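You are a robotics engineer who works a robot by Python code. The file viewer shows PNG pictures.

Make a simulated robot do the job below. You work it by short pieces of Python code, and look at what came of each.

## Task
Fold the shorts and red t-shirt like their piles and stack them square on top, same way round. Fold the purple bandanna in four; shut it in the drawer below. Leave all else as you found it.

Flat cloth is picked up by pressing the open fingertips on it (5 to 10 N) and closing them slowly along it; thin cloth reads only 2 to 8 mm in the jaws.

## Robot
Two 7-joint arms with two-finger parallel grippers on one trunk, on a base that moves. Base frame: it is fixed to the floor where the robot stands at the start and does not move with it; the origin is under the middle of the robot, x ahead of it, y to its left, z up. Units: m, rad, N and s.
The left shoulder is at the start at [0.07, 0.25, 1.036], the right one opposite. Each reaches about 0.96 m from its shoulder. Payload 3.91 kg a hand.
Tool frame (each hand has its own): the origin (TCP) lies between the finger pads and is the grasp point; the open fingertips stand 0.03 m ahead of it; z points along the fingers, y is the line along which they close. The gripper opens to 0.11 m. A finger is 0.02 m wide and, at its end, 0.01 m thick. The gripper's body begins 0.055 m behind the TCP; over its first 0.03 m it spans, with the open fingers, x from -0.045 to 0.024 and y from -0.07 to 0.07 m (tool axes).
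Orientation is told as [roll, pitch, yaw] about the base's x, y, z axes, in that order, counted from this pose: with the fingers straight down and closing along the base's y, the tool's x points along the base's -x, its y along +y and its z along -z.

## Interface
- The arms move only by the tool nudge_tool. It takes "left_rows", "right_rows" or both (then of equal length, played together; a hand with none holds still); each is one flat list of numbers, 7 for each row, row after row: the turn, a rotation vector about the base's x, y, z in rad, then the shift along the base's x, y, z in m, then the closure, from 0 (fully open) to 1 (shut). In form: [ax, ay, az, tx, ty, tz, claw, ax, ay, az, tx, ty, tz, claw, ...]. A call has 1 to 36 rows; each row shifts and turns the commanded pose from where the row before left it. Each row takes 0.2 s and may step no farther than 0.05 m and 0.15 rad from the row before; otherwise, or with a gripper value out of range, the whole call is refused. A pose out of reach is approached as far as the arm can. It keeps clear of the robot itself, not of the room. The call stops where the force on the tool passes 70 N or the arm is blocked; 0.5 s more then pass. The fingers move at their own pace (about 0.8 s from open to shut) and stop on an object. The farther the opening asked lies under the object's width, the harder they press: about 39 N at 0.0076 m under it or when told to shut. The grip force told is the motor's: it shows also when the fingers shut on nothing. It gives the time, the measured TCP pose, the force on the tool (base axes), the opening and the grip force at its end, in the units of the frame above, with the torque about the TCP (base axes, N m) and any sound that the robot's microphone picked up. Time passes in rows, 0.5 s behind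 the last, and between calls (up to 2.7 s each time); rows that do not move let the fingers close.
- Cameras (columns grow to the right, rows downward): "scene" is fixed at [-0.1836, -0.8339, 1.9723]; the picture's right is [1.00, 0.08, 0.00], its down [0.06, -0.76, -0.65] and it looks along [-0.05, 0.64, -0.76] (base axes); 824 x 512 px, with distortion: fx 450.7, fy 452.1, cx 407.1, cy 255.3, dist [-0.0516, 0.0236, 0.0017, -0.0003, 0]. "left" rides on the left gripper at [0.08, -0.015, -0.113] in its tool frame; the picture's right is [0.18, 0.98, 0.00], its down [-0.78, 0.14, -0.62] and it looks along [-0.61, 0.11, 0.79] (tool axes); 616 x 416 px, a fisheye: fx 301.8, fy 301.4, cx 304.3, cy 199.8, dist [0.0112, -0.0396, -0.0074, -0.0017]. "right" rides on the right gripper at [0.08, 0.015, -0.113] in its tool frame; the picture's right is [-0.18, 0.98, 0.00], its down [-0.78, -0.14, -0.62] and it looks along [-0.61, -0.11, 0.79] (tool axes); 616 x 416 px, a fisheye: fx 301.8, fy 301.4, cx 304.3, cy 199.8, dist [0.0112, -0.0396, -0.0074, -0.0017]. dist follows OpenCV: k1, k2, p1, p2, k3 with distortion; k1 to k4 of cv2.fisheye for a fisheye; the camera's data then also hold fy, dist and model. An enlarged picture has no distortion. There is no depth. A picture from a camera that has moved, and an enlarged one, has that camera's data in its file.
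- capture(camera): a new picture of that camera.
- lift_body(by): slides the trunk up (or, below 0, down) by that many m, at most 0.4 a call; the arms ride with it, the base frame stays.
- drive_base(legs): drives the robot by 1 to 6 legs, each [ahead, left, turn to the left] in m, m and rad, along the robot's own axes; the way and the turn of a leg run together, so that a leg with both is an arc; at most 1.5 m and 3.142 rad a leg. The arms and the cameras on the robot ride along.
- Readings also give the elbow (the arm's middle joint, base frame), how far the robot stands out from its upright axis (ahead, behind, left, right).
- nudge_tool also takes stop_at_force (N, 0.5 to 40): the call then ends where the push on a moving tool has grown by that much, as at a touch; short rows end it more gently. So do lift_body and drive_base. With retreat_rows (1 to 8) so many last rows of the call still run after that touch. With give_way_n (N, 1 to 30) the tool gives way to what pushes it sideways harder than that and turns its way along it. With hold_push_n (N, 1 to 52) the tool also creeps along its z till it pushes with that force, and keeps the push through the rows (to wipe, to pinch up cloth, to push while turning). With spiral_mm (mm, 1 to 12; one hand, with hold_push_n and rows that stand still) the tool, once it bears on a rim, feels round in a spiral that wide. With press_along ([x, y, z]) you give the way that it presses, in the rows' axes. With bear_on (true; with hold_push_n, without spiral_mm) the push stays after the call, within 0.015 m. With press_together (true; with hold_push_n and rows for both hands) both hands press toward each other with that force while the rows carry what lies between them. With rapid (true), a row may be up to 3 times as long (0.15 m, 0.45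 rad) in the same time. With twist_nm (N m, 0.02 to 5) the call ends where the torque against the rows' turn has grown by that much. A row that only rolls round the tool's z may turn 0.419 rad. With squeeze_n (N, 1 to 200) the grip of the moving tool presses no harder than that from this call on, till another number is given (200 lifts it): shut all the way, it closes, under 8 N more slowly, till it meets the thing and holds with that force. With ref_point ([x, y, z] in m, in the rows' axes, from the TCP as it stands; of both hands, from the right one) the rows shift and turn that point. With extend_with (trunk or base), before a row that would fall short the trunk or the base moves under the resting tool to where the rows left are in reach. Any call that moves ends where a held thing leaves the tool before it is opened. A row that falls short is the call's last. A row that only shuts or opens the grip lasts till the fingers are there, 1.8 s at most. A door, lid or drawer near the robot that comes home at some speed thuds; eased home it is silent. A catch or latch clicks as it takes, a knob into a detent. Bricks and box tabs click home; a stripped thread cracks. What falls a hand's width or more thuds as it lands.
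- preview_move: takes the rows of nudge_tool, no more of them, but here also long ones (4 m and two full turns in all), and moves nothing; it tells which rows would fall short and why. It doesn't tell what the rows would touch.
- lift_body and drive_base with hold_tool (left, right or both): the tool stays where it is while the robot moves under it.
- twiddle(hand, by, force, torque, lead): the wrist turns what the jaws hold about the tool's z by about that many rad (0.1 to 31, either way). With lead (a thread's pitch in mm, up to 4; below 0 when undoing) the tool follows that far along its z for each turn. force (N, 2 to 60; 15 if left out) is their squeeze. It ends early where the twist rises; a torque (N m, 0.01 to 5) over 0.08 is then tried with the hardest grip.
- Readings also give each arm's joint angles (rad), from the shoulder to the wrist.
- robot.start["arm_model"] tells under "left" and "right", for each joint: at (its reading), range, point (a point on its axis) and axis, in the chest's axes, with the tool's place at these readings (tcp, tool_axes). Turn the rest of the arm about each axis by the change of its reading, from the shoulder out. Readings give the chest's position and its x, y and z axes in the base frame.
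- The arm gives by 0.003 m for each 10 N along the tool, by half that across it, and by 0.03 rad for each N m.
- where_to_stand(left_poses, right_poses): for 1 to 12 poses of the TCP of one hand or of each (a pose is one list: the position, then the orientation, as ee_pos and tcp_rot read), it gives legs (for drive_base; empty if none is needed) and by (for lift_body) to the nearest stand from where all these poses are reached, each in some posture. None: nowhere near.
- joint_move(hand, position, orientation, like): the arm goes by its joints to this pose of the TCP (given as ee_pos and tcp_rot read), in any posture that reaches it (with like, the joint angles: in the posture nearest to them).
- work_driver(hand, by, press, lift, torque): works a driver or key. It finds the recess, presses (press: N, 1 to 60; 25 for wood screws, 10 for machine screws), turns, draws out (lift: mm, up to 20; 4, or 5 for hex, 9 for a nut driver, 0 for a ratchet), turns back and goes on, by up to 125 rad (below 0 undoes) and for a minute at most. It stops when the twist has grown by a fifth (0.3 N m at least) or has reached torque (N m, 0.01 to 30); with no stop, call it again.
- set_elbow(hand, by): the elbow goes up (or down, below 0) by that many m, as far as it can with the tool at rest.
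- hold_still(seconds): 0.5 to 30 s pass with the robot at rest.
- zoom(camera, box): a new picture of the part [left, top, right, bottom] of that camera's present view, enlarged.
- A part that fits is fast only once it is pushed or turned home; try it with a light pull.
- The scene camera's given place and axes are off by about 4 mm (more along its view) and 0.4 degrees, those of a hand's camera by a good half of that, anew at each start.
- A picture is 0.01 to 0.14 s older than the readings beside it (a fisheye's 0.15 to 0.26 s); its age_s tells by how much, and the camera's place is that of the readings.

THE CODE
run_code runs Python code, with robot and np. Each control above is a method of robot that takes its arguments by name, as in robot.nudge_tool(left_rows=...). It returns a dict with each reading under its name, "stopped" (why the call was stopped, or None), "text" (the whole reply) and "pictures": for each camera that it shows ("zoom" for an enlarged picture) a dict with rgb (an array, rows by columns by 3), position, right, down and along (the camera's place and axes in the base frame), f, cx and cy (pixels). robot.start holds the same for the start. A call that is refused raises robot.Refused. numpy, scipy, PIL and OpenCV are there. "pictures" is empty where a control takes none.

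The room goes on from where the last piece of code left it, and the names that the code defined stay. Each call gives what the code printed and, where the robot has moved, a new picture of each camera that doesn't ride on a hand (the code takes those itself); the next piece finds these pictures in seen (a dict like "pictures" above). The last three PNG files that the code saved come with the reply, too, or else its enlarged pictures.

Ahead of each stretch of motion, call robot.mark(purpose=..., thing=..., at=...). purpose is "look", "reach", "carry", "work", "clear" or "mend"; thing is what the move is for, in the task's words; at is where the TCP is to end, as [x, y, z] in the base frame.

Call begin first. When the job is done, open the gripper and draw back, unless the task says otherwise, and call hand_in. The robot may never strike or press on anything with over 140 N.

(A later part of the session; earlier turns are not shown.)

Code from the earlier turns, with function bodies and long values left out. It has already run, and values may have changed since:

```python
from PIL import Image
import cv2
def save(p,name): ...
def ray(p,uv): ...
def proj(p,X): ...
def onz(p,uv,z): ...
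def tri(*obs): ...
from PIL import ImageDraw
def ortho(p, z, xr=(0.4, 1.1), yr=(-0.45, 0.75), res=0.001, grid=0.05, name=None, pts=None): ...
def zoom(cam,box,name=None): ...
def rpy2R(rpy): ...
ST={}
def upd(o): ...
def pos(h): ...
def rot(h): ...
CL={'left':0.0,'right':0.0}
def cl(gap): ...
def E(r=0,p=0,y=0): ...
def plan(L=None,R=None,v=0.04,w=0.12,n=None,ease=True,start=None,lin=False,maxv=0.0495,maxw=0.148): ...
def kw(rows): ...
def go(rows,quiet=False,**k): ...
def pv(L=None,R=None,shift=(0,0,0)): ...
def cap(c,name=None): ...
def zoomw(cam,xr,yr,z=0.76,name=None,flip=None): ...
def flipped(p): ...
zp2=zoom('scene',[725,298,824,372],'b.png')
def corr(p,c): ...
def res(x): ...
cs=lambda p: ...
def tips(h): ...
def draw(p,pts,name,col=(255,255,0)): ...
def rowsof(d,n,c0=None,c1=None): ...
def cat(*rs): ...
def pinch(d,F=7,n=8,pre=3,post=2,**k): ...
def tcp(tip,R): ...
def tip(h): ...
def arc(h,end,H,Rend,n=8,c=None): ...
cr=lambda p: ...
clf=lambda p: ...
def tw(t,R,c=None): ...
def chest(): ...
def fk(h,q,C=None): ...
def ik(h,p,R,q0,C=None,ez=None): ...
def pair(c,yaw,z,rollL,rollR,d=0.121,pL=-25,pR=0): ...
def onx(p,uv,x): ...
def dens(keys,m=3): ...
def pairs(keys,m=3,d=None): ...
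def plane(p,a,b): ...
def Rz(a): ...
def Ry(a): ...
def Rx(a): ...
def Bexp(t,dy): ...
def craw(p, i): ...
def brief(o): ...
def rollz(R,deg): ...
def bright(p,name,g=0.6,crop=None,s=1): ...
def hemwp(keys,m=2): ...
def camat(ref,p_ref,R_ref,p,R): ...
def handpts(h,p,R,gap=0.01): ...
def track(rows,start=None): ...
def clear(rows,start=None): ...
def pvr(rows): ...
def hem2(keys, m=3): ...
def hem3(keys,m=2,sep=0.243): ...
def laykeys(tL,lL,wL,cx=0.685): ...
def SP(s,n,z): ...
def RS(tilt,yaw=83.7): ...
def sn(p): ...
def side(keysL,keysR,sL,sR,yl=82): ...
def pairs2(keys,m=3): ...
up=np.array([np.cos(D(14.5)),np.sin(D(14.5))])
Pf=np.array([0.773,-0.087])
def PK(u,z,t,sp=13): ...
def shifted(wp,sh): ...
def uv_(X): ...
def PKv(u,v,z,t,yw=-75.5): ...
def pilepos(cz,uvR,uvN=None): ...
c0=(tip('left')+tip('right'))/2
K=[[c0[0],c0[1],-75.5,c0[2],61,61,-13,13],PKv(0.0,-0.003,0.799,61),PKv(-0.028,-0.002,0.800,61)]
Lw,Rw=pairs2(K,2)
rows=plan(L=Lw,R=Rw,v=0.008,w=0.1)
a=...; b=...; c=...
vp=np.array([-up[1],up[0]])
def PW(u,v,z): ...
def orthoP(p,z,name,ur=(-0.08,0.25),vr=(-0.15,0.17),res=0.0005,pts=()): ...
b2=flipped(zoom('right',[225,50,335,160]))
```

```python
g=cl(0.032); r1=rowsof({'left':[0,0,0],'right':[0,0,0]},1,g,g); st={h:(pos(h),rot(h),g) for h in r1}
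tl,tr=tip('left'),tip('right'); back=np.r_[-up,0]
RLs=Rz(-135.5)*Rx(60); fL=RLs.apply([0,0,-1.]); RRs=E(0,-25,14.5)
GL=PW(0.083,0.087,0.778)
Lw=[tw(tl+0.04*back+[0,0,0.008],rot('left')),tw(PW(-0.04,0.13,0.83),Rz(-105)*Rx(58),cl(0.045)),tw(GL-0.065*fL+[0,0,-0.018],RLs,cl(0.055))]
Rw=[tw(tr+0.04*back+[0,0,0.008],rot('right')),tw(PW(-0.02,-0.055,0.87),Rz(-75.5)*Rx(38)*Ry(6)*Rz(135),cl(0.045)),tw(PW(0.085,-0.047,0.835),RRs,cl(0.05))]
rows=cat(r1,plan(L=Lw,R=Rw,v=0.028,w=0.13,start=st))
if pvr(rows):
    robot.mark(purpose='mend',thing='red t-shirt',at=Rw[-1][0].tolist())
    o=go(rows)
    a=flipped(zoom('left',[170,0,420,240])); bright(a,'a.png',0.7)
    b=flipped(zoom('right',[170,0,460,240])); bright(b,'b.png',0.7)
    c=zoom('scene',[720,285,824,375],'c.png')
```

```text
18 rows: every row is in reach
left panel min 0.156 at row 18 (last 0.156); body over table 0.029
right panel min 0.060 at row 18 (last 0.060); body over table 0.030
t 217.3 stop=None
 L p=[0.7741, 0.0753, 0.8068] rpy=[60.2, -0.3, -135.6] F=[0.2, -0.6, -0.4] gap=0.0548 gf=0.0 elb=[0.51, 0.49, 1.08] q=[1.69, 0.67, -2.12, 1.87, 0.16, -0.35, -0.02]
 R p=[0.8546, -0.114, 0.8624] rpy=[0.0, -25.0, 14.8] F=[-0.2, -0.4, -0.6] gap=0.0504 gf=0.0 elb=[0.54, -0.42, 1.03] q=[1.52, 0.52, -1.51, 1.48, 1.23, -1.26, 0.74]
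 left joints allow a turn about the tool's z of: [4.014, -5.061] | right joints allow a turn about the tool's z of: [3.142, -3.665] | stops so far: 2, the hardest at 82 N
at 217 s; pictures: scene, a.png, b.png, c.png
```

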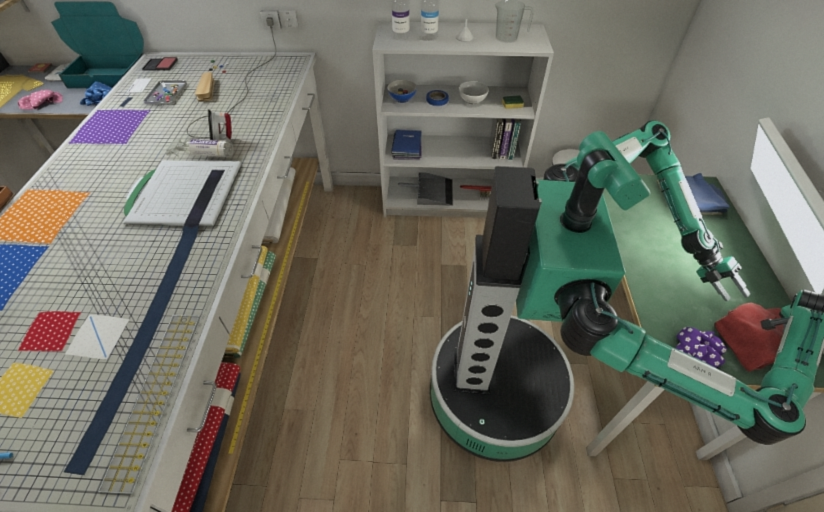

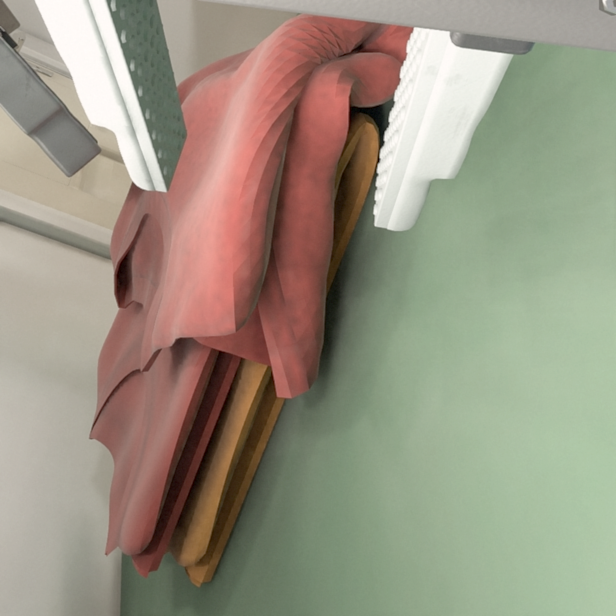

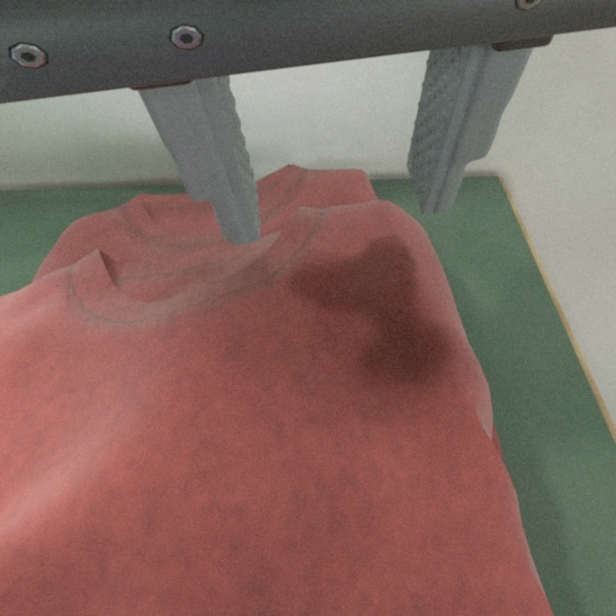

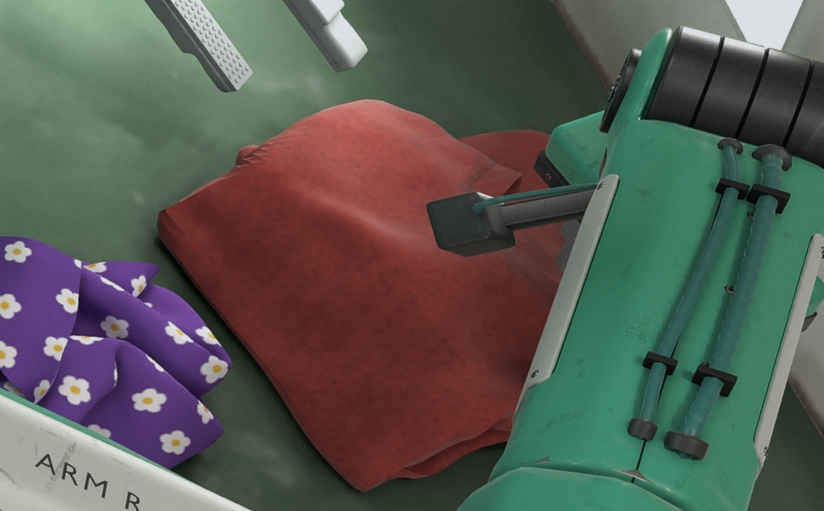

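```python
def onv(p,uv,v):
    d=ray(p,uv)[0]; n=np.r_[vp,0]; t=(v-(p['position']-np.r_[Pf,0])@n)/(d@n); return p['position']+t*d
for v in(0.105,0.115,0.125):
    print(v,'upper corner',uv_(onv(a,(237,333),v)),'upper mid',uv_(onv(a,(270,200),v)),'lower corner',uv_(onv(a,(300,397),v)),'lower bottom',uv_(onv(a,(324,330),v)),uv_(onv(a,(333,230),v)))
print('orange far corner',uv_(onv(a,(200,585),0.082)),'orange near',uv_(onv(a,(378,135),0.082)))
X,e=tri((a,(237,333)),(cs(c),(380,99))); print(uv_(X),e)
print('tips L',[uv_(t) for t in tips('left')])
orthoP(b,0.795,'b.png',ur=(0.0,0.22),vr=(-0.12,0.12),res=0.0004)
```

```text
0.105 upper corner [0.104 0.105 0.774] upper mid [0.061 0.105 0.782] lower corner [0.117 0.105 0.743] lower bottom [0.094 0.105 0.744] [0.061 0.105 0.756]
0.115 upper corner [0.102 0.115 0.778] upper mid [0.061 0.115 0.785] lower corner [0.114 0.115 0.749] lower bottom [0.092 0.115 0.75 ] [0.061 0.115 0.761]
0.125 upper corner [0.099 0.125 0.782] upper mid [0.06  0.125 0.789] lower corner [0.111 0.125 0.755] lower bottom [0.09  0.125 0.756] [0.061 0.125 0.766]
orange far corner [0.195 0.082 0.739] orange near [0.02  0.082 0.742]
[0.103 0.119 0.781] [0.0027, 0.0027]
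tips L [array([0.07 , 0.127, 0.816]), array([0.053, 0.118, 0.816]), array([0.056, 0.151, 0.768]), array([0.039, 0.141, 0.768])]
at 217 s; pictures: b.png
```

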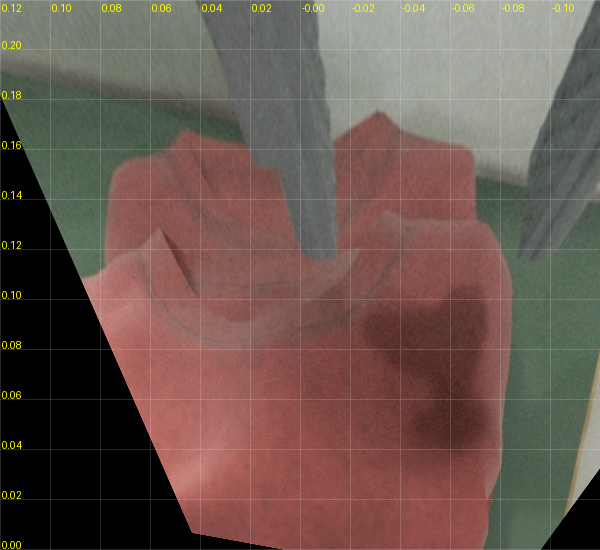

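```python
gL=cl(0.062)
Lw=[tw(PW(0.053,0.134,0.781),RLs,gL),tw(PW(0.078,0.091,0.781),RLs,gL)]
Rw=[tw(PW(0.095,-0.045,0.825),RRs),tw(PW(0.099,-0.044,0.812),RRs)]
rows=plan(L=Lw,R=Rw,v=0.012)
if pvr(rows):
    robot.mark(purpose='mend',thing='red t-shirt',at=Lw[-1][0].tolist())
    o=go(rows)
    a=flipped(zoom('left',[190,20,400,240])); bright(a,'a.png',0.7)
    c=zoom('scene',[720,285,824,375],'c.png')
```

```text
7 rows: every row is in reach
left panel min 0.127 at row 7 (last 0.127); body over table 0.017
right panel min 0.053 at row 4 (last 0.053); body over table 0.135
t 219.1 stop=None
 L p=[0.8077, 0.0396, 0.7965] rpy=[60.1, -0.3, -135.6] F=[0.2, -0.6, -0.7] gap=0.0618 gf=0.1 elb=[0.54, 0.45, 1.07] q=[1.68, 0.55, -2.1, 1.74, 0.21, -0.32, -0.01]
 R p=[0.8673, -0.1085, 0.8387] rpy=[0.0, -25.0, 14.8] F=[-0.2, 0.1, -0.7] gap=0.0504 gf=0.0 elb=[0.55, -0.41, 1.01] q=[1.5, 0.48, -1.52, 1.43, 1.22, -1.24, 0.72]
 left joints allow a turn about the tool's z of: [4.014, -5.061] | right joints allow a turn about the tool's z of: [3.142, -3.665] | stops so far: 2, the hardest at 82 N
at 219 s; pictures: scene, a.png, c.png
```

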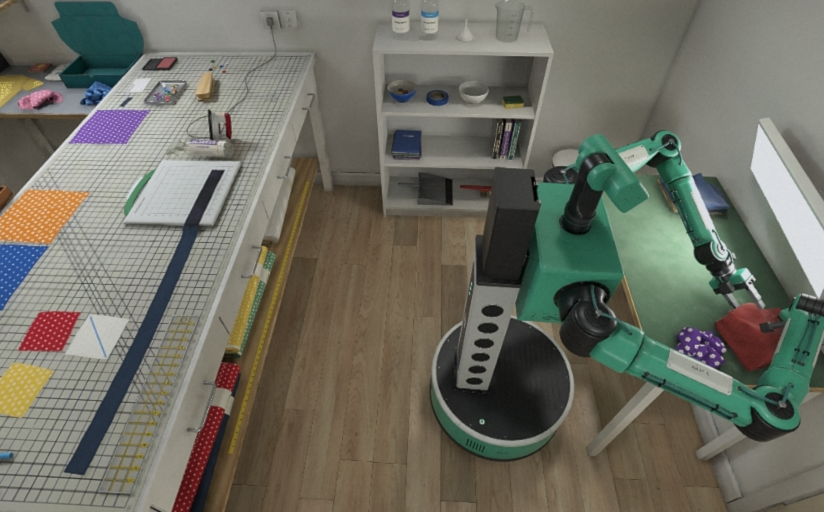

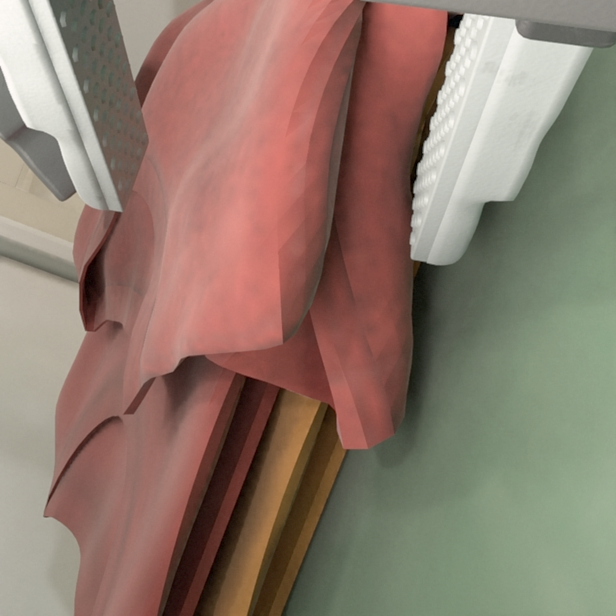

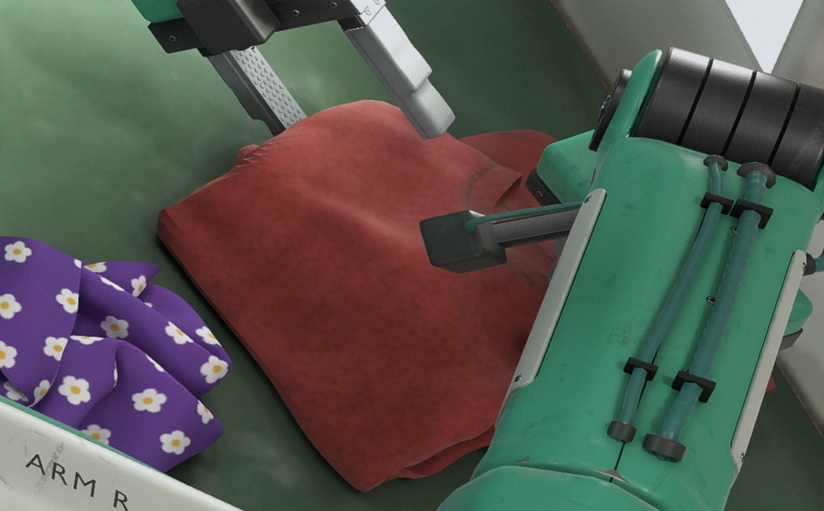

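```python
print(pos('left'),pos('right'),CL)
```

```text
[0.8077 0.0396 0.7965] [ 0.8673 -0.1085  0.8387] {'left': 0.4363636363636364, 'right': 0.5454545454545454}
at 219 s; pictures: none, as the robot has not moved
```

```python
s=cap('scene','s.png')
z=zoom('scene',[660,250,824,400],'z.png')
cap('left','l.png'); cap('right','r.png')
from PIL import Image
a=Image.open('l.png'); b=Image.open('r.png'); I=Image.new('RGB',(a.width*2,a.height)); I.paste(a,(0,0)); I.paste(b,(a.width,0)); I.save('lr.png')
save(z,'z.png'); save(s,'s.png')
```

```text
at 219 s; pictures: lr.png, z.png, s.png
```

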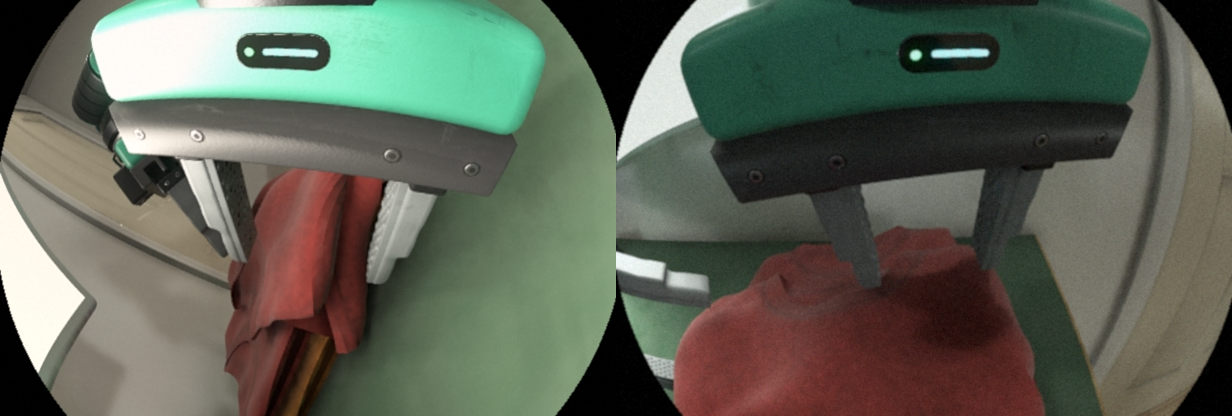

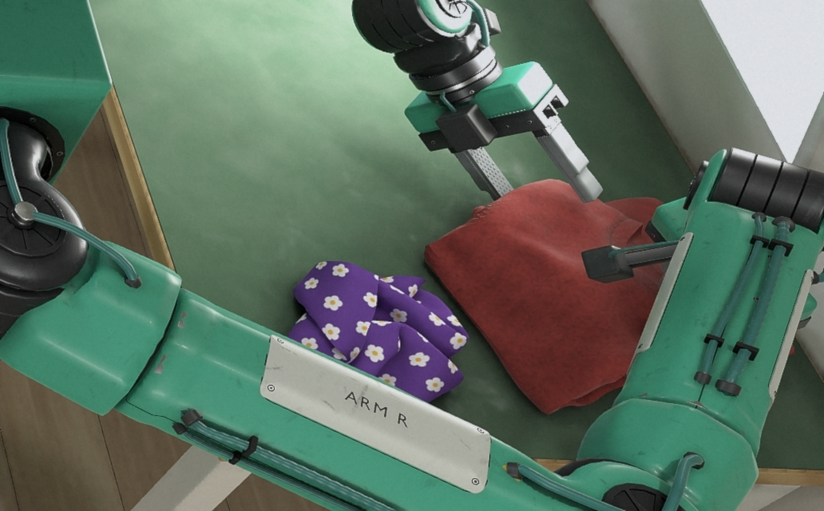

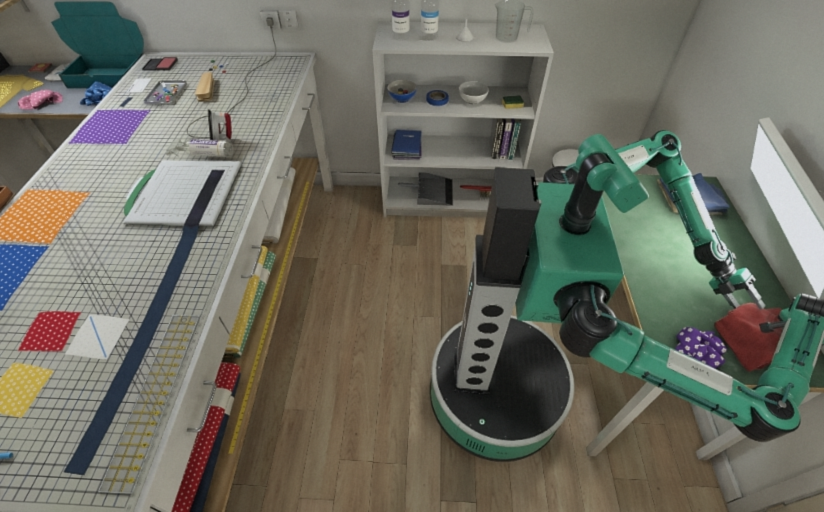

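```python
q=flipped(zoom('left',[150,0,470,280])); save(q,'l.png')
q=flipped(zoom('right',[150,0,560,260])); save(q,'r.png')
print([uv_(t) for t in tips('left')]); print([uv_(t) for t in tips('right')])
print(ST['left_force'] if 'left_force' in ST else [k for k in ST.keys()])
```

```text
[array([0.095, 0.083, 0.808]), array([0.077, 0.073, 0.808]), array([0.079, 0.11 , 0.755]), array([0.062, 0.1  , 0.755])]
[array([ 0.089, -0.019,  0.807]), array([ 0.108, -0.019,  0.816]), array([ 0.09 , -0.07 ,  0.807]), array([ 0.108, -0.07 ,  0.816])]
['stopped', 't', 'left_ee_pos', 'left_tcp_rot', 'left_ft_force', 'left_ft_torque', 'left_finger_gap', 'left_finger_force', 'left_joint angles', 'left_elbow', 'right_ee_pos', 'right_tcp_rot', 'right_ft_force', 'right_ft_torque', 'right_finger_gap', 'right_finger_force', 'right_joint angles', 'right_elbow', 'trunk travel left (down, up)', 'robot x, y, heading', 'stands out', 'chest position', 'chest axes', 'arm_model', "left joints allow a turn about the tool's z of", "right joints allow a turn about the tool's z of", 'stopped in row 7 (right hand)', 'left_mean force', 'right_mean force', 'stopped in row 6 (right hand)', 'stops so far', 'stopped in leg 1', 'stopped in row 9 (left hand)', 'right hand out of reach, approached as far as the arm can', 'stopped in row 10 (right hand)', 'stopped in row 5 (right hand)']
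at 219 s; pictures: l.png, r.png
```

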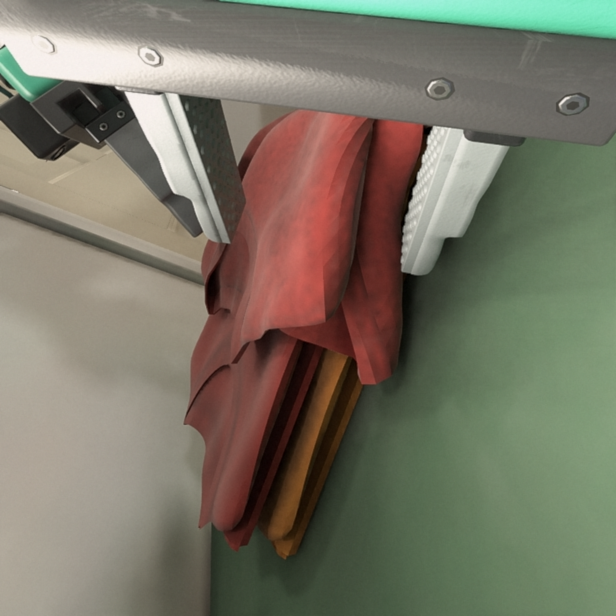

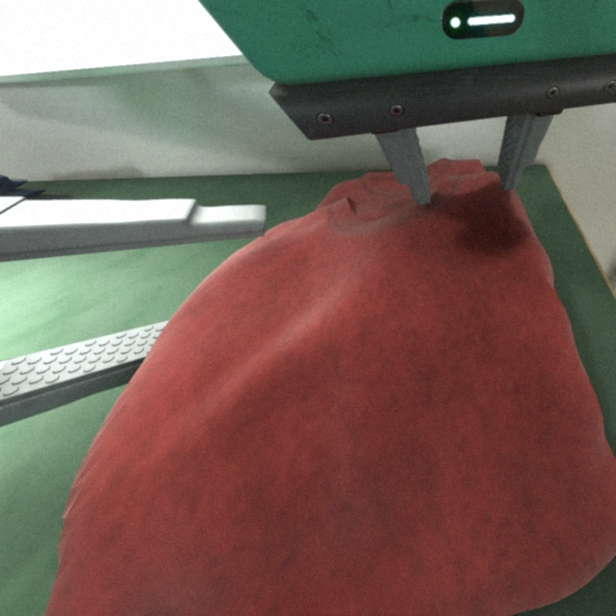

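```python
robot.mark(purpose='mend',thing='red t-shirt',at=list(pos('right')+[0,0,-0.022]))
L=np.array([[0,0,0,0,0,0,c] for c in list(np.linspace(CL['left'],1,5)[1:])+[1,1,1,1]])
R=np.array([[0,0,0,0,0,-0.0045,CL['right']] for i in range(8)])
o=go({'left':L,'right':R},stop_at_force=4,squeeze_n=14)
print(uv_(tip('right')),uv_(tip('left')),ST['left_finger_gap'],CL)
q=flipped(zoom('left',[150,0,470,280])); save(q,'l.png')
q=flipped(zoom('right',[150,0,560,260])); save(q,'r.png')
```

```text
t 221.0 stop=stopped in row 7 (right hand): the force on the tool changed by as much as was asked; the commanded pose now lies on the row's line, as far along as the tool got
 L p=[0.8072, 0.0392, 0.7965] rpy=[60.1, -0.3, -135.2] F=[0.1, -0.2, -0.7] gap=0.0352 gf=0.1 elb=[0.54, 0.45, 1.07] q=[1.68, 0.55, -2.1, 1.74, 0.21, -0.33, -0.01]
 R p=[0.8669, -0.1083, 0.8187] rpy=[0.0, -24.9, 14.3] F=[0.0, -0.3, 1.7] gap=0.0502 gf=0.1 elb=[0.55, -0.41, 1.0] q=[1.47, 0.48, -1.52, 1.42, 1.19, -1.22, 0.73]
 left joints allow a turn about the tool's z of: [4.014, -5.061] | right joints allow a turn about the tool's z of: [3.142, -3.665] | stops so far: 2, the hardest at 82 N | stopped in row 7 (right hand): the force on the tool changed by as much as was asked; the commanded pose now lies on the row's line, as far along as the tool got
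[ 0.098 -0.044  0.791] [0.078 0.091 0.782] 0.0352 {'left': 1.0, 'right': 0.5454545454545454}
at 221 s; pictures: scene, l.png, r.png
```

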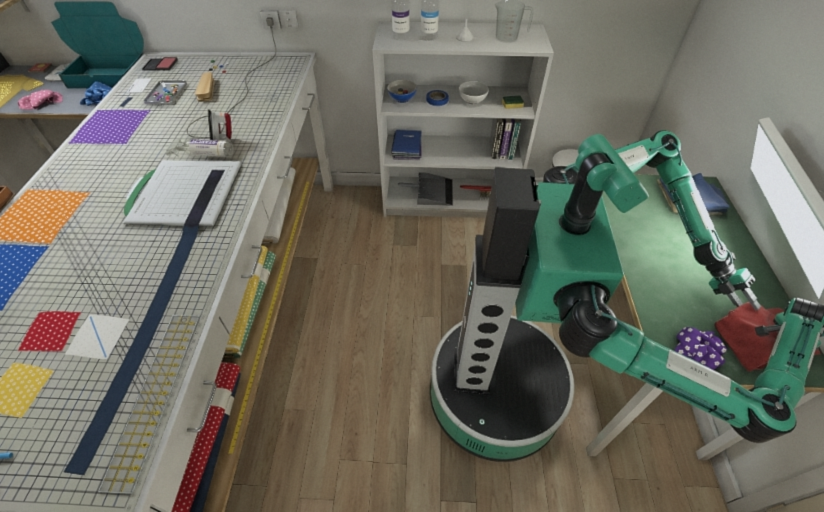

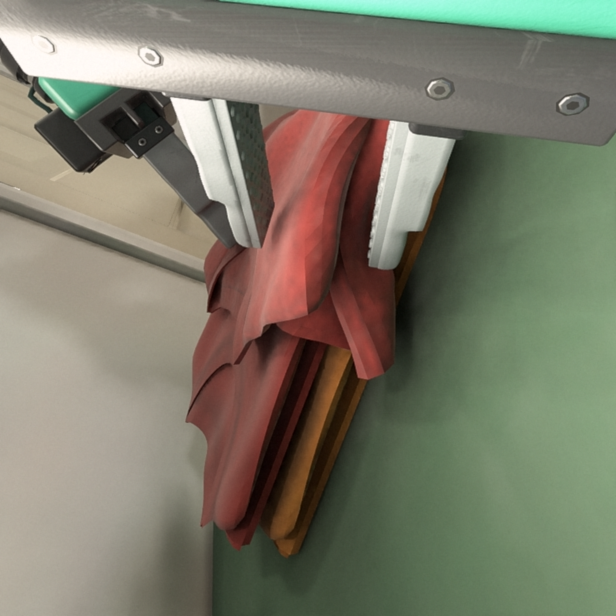

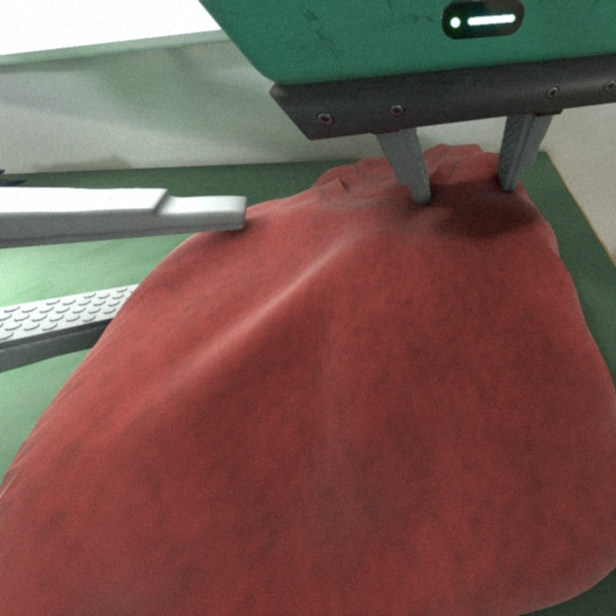

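```python
o=go({'left':np.array([[0,0,0,0,0,0,1.0]])},squeeze_n=14)
o=pinch({'right':np.r_[0.018*vp,0]},F=7,squeeze_n=14)
print(uv_(tip('right')),uv_(tip('left')))
q=flipped(zoom('left',[150,0,470,280])); save(q,'l.png')
q=flipped(zoom('right',[150,0,560,260])); save(q,'r.png')
```

```text
t 222.3 stop=None
 L p=[0.808, 0.0396, 0.7966] rpy=[60.2, -0.2, -135.3] F=[0.3, -0.4, -0.6] gap=0.0176 gf=0.1 elb=[0.54, 0.45, 1.07] q=[1.68, 0.55, -2.1, 1.74, 0.21, -0.33, -0.01]
 R p=[0.8673, -0.1087, 0.8184] rpy=[-0.1, -24.8, 14.3] F=[0.0, -0.2, 2.5] gap=0.0504 gf=0.1 elb=[0.55, -0.41, 1.0] q=[1.47, 0.48, -1.52, 1.42, 1.19, -1.22, 0.73]
 left_mean force: [0.2, -0.39, -0.68] | right_mean force: [-0.57, -0.16, 2.23] | left joints allow a turn about the tool's z of: [4.014, -5.061] | stops so far: 2, the hardest at 82 N
t 226.0 stop=None
 L p=[0.8071, 0.0399, 0.7975] rpy=[60.2, -0.3, -135.3] F=[0.1, -0.3, 0.7] gap=0.0073 gf=18.1 elb=[0.54, 0.45, 1.07] q=[1.68, 0.55, -2.1, 1.74, 0.21, -0.33, -0.01]
 R p=[0.8642, -0.0902, 0.8177] rpy=[-0.4, -25.1, 14.8] F=[0.3, -0.2, 8.0] gap=0.0145 gf=7.4 elb=[0.55, -0.4, 1.0] q=[1.46, 0.45, -1.52, 1.41, 1.17, -1.23, 0.76]
 left_mean force: [0.19, -0.04, 0.72] | right_mean force: [-0.17, -1.94, 7.46] | right joints allow a turn about the tool's z of: [3.142, -3.84] | stops so far: 2, the hardest at 82 N
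[ 0.1   -0.026  0.791] [0.078 0.092 0.783]
at 227 s; pictures: scene, l.png, r.png
```

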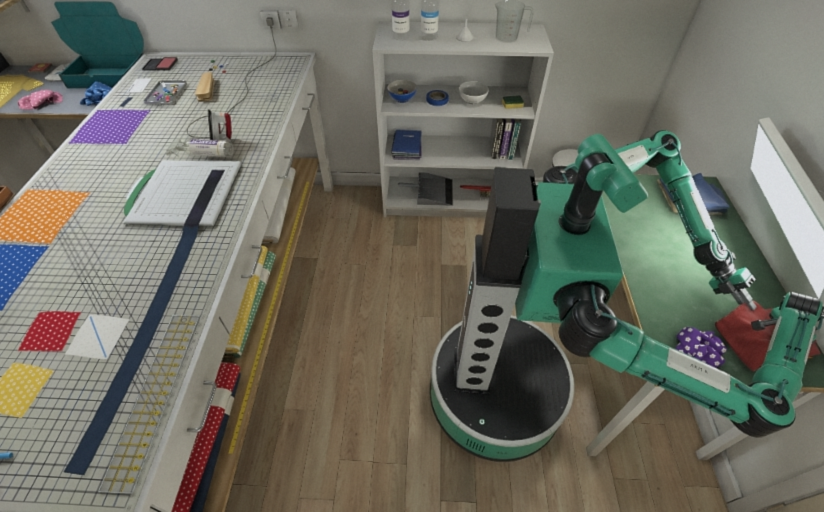

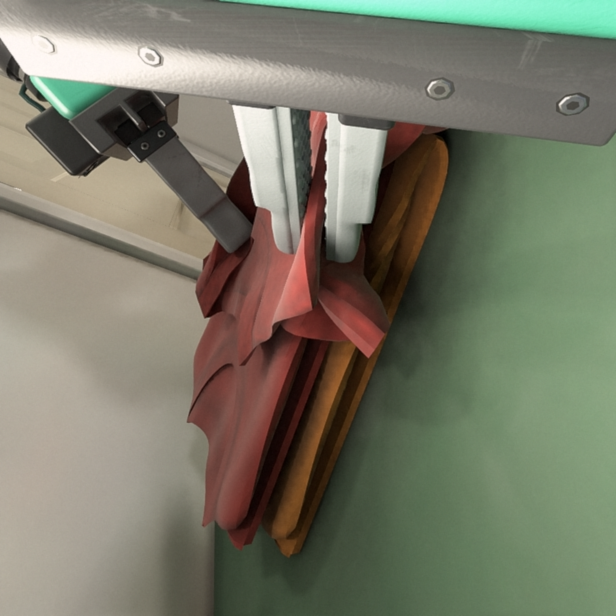

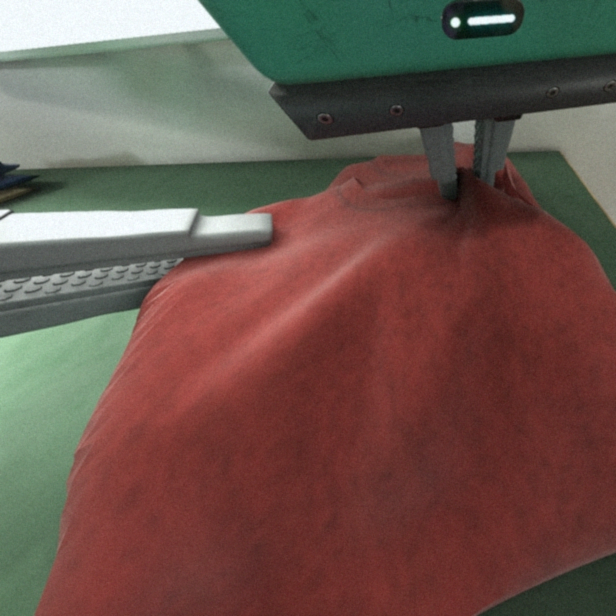

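```python
tl=tip('left'); tr=tip('right')
def d3(u,v,z): return np.r_[u*up+v*vp,z]
rows=plan(L=[tw(tl+d3(0.004,0,0.022),RLs,1),tw(tl+d3(0.025,-0.006,0.036),RLs,1),tw(tl+d3(0.055,-0.014,0.034),RLs,1)],
          R=[tw(tr+d3(0.004,0,0.018),RRs,1),tw(tr+d3(0.025,0,0.028),RRs,1),tw(tr+d3(0.055,-0.002,0.026),RRs,1)],v=0.010)
pvr(rows)
```

```text
10 rows: every row is in reach
left panel min 0.061 at row 10 (last 0.061); body over table 0.023
right panel min -0.002 at row 10 (last -0.002); body over table 0.117
at 229 s; pictures: scene
```

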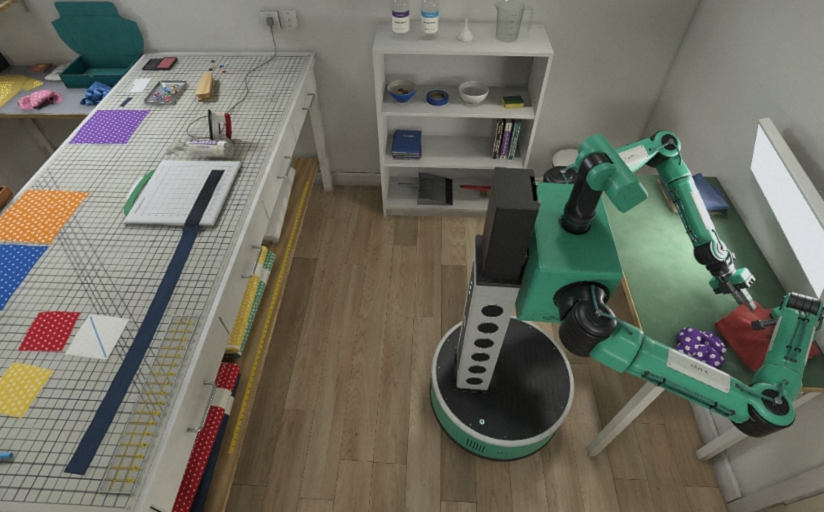

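```python
for pit in(-35,-42):
    R2=E(0,pit,14.5); R1=E(0,(pit-25)/2,14.5)
    rows=plan(L=[tw(tl+d3(0.004,0,0.022),RLs,1),tw(tl+d3(0.025,-0.006,0.036),RLs,1),tw(tl+d3(0.055,-0.014,0.034),RLs,1)],
          R=[tw(tr+d3(0.004,0,0.018),RRs,1),tw(tr+d3(0.025,0,0.026),R1,1),tw(tr+d3(0.055,-0.002,0.022),R2,1)],v=0.010,w=0.05)
    pvr(rows)
```

```text
10 rows: every row is in reach
left panel min 0.061 at row 10 (last 0.061); body over table 0.023
right panel min 0.025 at row 10 (last 0.025); body over table 0.117
10 rows: every row is in reach
left panel min 0.061 at row 10 (last 0.061); body over table 0.023
right panel min 0.037 at row 10 (last 0.037); body over table 0.101
at 232 s; pictures: scene
```

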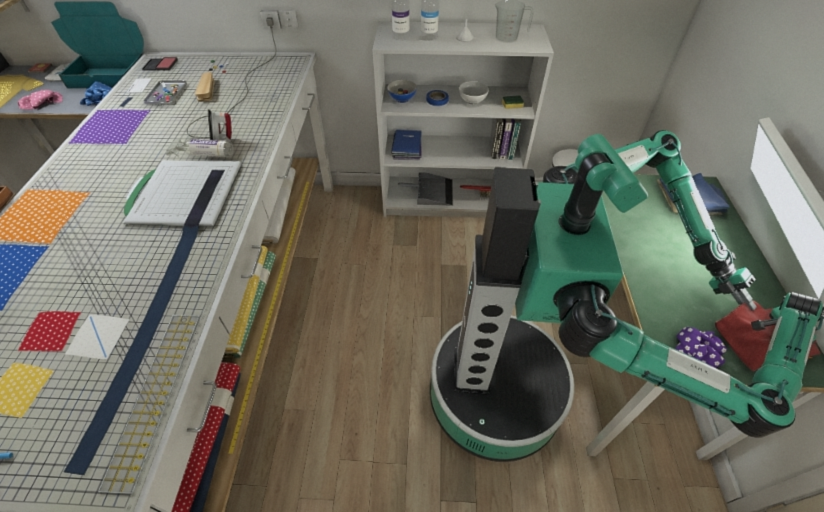

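```python
pit=-40; R2=E(0,pit,14.5); R1=E(0,(pit-25)/2,14.5)
rows=plan(L=[tw(tl+d3(0.004,0,0.022),RLs,1),tw(tl+d3(0.025,-0.006,0.036),RLs,1),tw(tl+d3(0.055,-0.014,0.034),RLs,1)],
          R=[tw(tr+d3(0.004,0,0.018),RRs,1),tw(tr+d3(0.025,0,0.026),R1,1),tw(tr+d3(0.055,-0.002,0.022),R2,1)],v=0.010,w=0.05)
robot.mark(purpose='mend',thing='red t-shirt',at=list(tcp(tr+d3(0.055,-0.002,0.022),R2)))
o=go(rows)
print(uv_(tip('right')),uv_(tip('left')))
ql=flipped(zoom('left',[100,0,470,330])); save(ql,'l.png')
qr=cap('right','r.png')
z=zoom('scene',[690,265,824,385],'z.png')
```

```text
t 234.8 stop=None
 L p=[0.8644, 0.0396, 0.8304] rpy=[60.0, 0.3, -135.3] F=[0.3, -0.9, -0.8] gap=0.0070 gf=17.6 elb=[0.55, 0.42, 1.1] q=[1.79, 0.46, -2.19, 1.57, 0.34, -0.18, -0.03]
 R p=[0.9118, -0.0805, 0.8314] rpy=[0.0, -39.7, 14.5] F=[-0.3, -0.1, -1.0] gap=0.0101 gf=16.1 elb=[0.55, -0.4, 0.99] q=[1.44, 0.44, -1.52, 1.38, 0.96, -1.03, 0.83]
 left joints allow a turn about the tool's z of: [4.363, -5.236] | right joints allow a turn about the tool's z of: [3.142, -4.014] | stops so far: 2, the hardest at 82 N
[ 0.155 -0.028  0.808] [0.133 0.077 0.815]
at 235 s; pictures: scene, l.png, r.png, z.png
```

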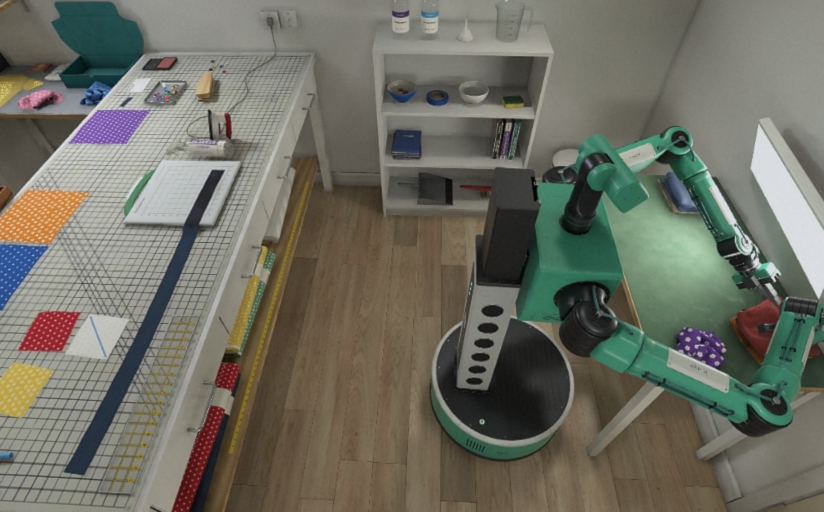

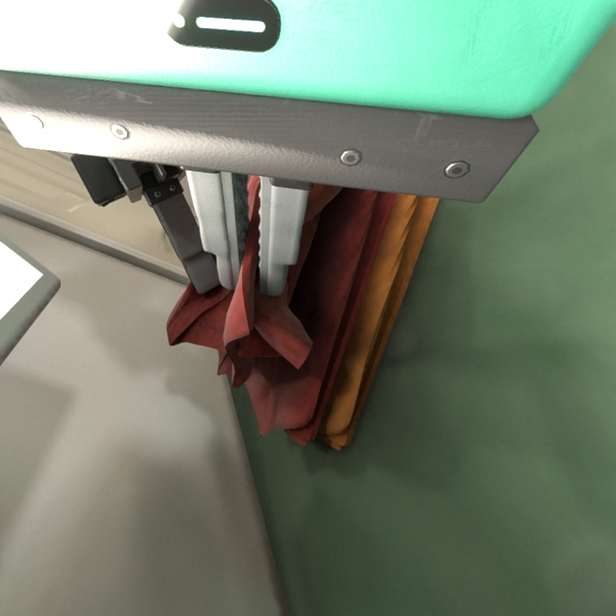

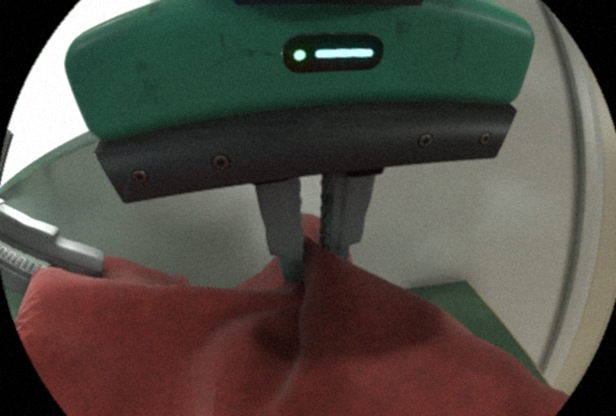

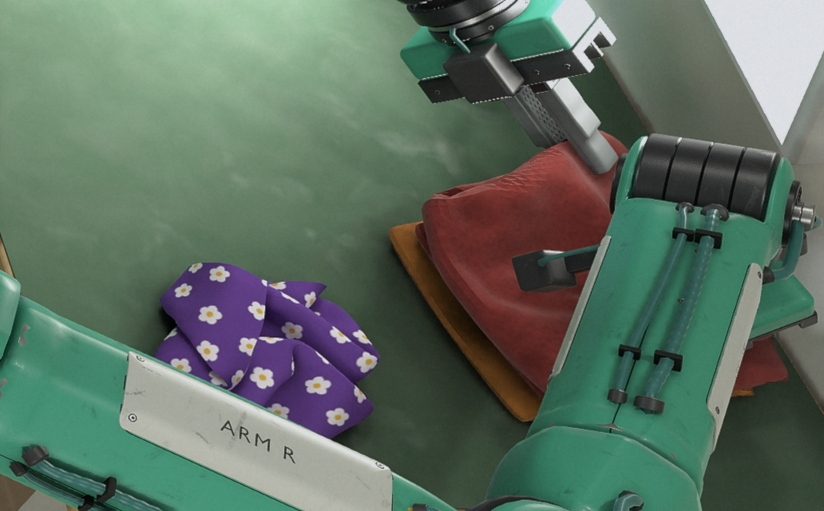

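```python
z=zoom('scene',[720,285,824,375]); zc=cs(z)
orthoP(zc,0.787,'o.png',ur=(-0.05,0.25),vr=(-0.13,0.15),res=0.0004)
orthoP(zc,0.777,'o2.png',ur=(-0.05,0.25),vr=(-0.13,0.15),res=0.0004)
save(z,'z.png')
```

```text
at 235 s; pictures: o.png, o2.png, z.png
```

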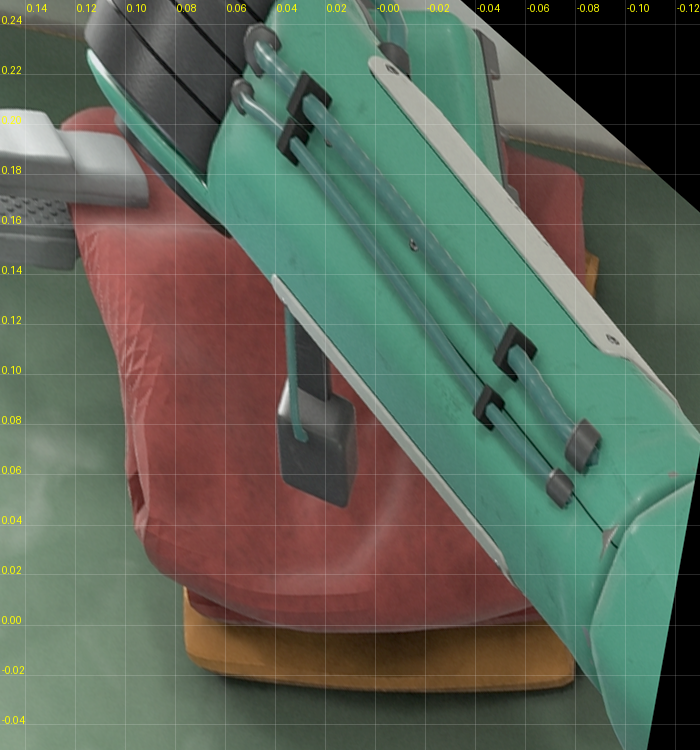

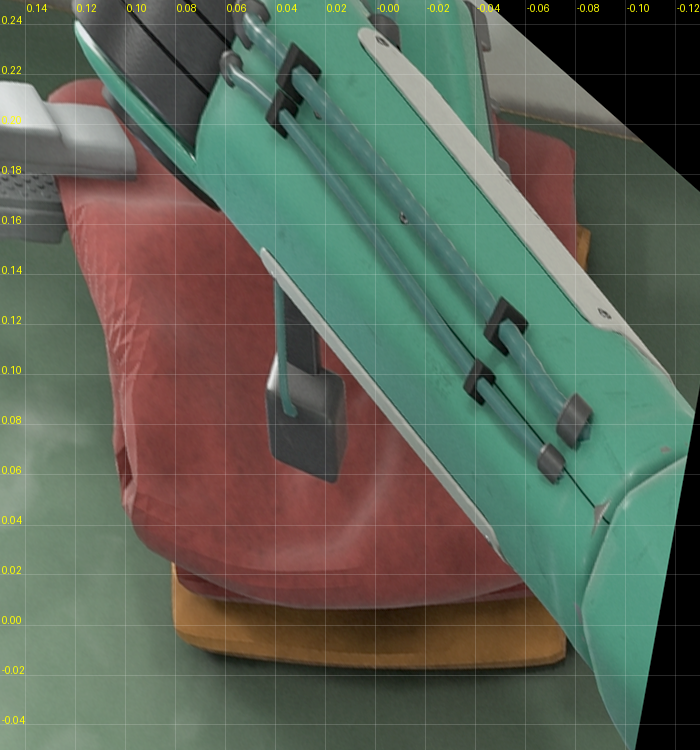

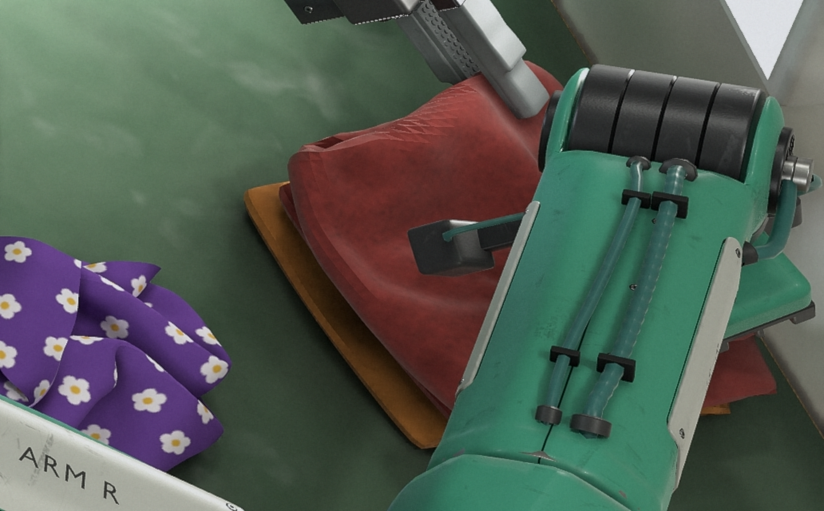

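```python
R3=E(0,-33,14.5)
rows=plan(L=[tw(PW(0.139,0.073,0.797),RLs,1)],R=[tw(PW(0.160,-0.030,0.791),R3,1)],v=0.005,w=0.03)
print(len(rows['left'])); clear(rows)
robot.mark(purpose='mend',thing='red t-shirt',at=list(tcp(PW(0.160,-0.030,0.791),R3)))
o=go(rows,stop_at_force=3)
print(uv_(tip('right')),uv_(tip('left')))
ql=flipped(zoom('left',[100,0,470,330])); save(ql,'l.png')
qr=cap('right','r.png')
z=zoom('scene',[720,285,824,375],'z.png')
```

```text
6
left panel min 0.062 at row 1 (last 0.062); body over table 0.033
right panel min 0.024 at row 6 (last 0.024); body over table 0.104
t 236.7 stop=stopped in row 6 (right hand): the force on the tool changed by as much as was asked; the commanded pose now lies on the row's line, as far along as the tool got
 L p=[0.8687, 0.0377, 0.8168] rpy=[59.9, -0.3, -135.8] F=[0.4, -0.6, -0.5] gap=0.0070 gf=17.6 elb=[0.55, 0.41, 1.09] q=[1.75, 0.45, -2.18, 1.54, 0.33, -0.16, -0.03]
 R p=[0.9173, -0.0798, 0.8216] rpy=[0.4, -34.1, 14.3] F=[-0.2, 0.1, 0.9] gap=0.0099 gf=15.5 elb=[0.56, -0.38, 0.99] q=[1.44, 0.4, -1.5, 1.29, 1.07, -1.08, 0.73]
 left joints allow a turn about the tool's z of: [4.538, -5.236] | right joints allow a turn about the tool's z of: [3.142, -3.84] | stops so far: 2, the hardest at 82 N | stopped in row 6 (right hand): the force on the tool changed by as much as was asked; the commanded pose now lies on the row's line, as far along as the tool got
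[ 0.158 -0.029  0.797] [0.137 0.074 0.802]
at 237 s; pictures: scene, l.png, r.png, z.png
```

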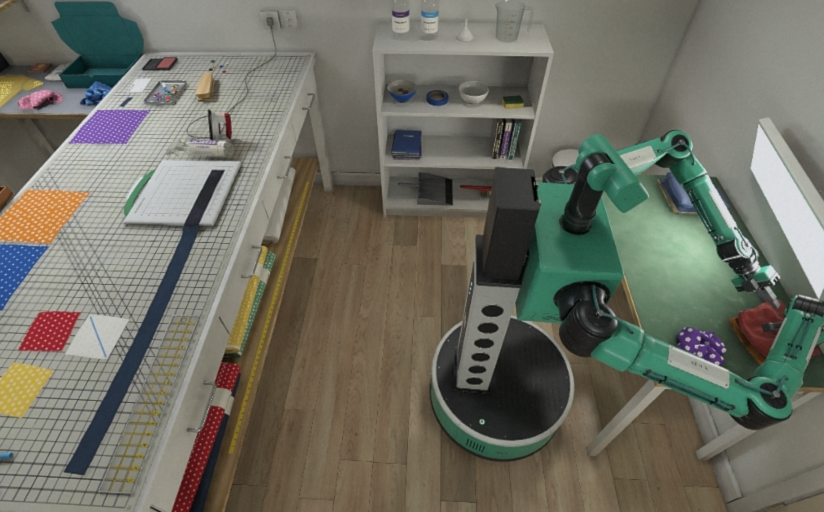

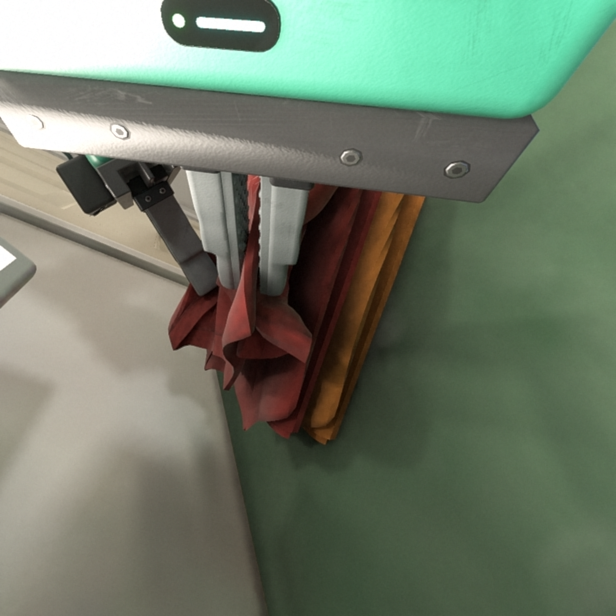

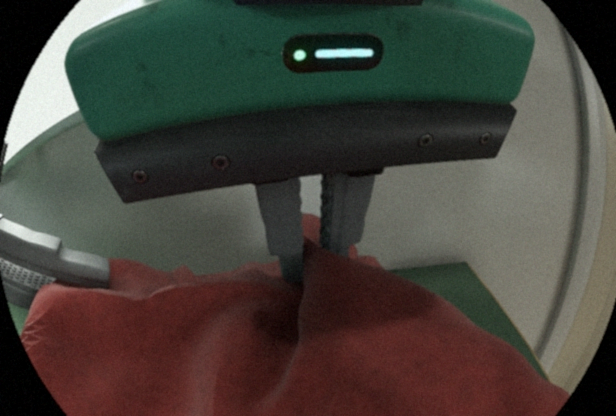

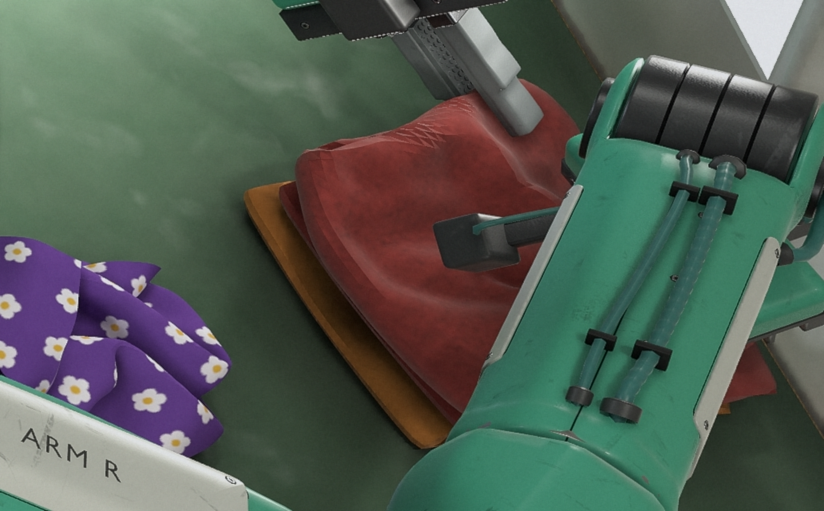

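```python
robot.mark(purpose='clear',thing='red t-shirt',at=list(pos('right')+d3(0,-0.02,-0.002)))
r=cat(rowsof({'right':[0,0,-0.003],'left':[0,0,-0.004]},1),
      {'right':rowsof({'right':d3(0,-0.021,0)},7,1-0.012/0.11,cl(0.052))['right'],'left':rowsof({'left':[0,0,-0.002]},7)['left']})
o=go(r)
print(uv_(tip('right')),uv_(tip('left')))
ql=flipped(zoom('left',[100,0,470,330])); save(ql,'l.png')
qr=cap('right','r.png')
z=zoom('scene',[720,285,824,375],'z.png')
```

```text
t 238.5 stop=None
 L p=[0.8694, 0.0377, 0.8111] rpy=[59.9, -0.2, -135.8] F=[0.5, -0.5, -0.5] gap=0.0070 gf=17.2 elb=[0.56, 0.42, 1.09] q=[1.74, 0.45, -2.17, 1.53, 0.32, -0.16, -0.04]
 R p=[0.9232, -0.1006, 0.819] rpy=[0.2, -33.3, 14.5] F=[0.0, 0.7, -0.3] gap=0.0521 gf=0.7 elb=[0.56, -0.39, 0.99] q=[1.44, 0.42, -1.5, 1.27, 1.09, -1.08, 0.68]
 left joints allow a turn about the tool's z of: [4.538, -5.236] | right joints allow a turn about the tool's z of: [3.142, -3.665] | stops so far: 2, the hardest at 82 N
[ 0.158 -0.051  0.794] [0.137 0.074 0.796]
at 239 s; pictures: scene, l.png, r.png, z.png
```

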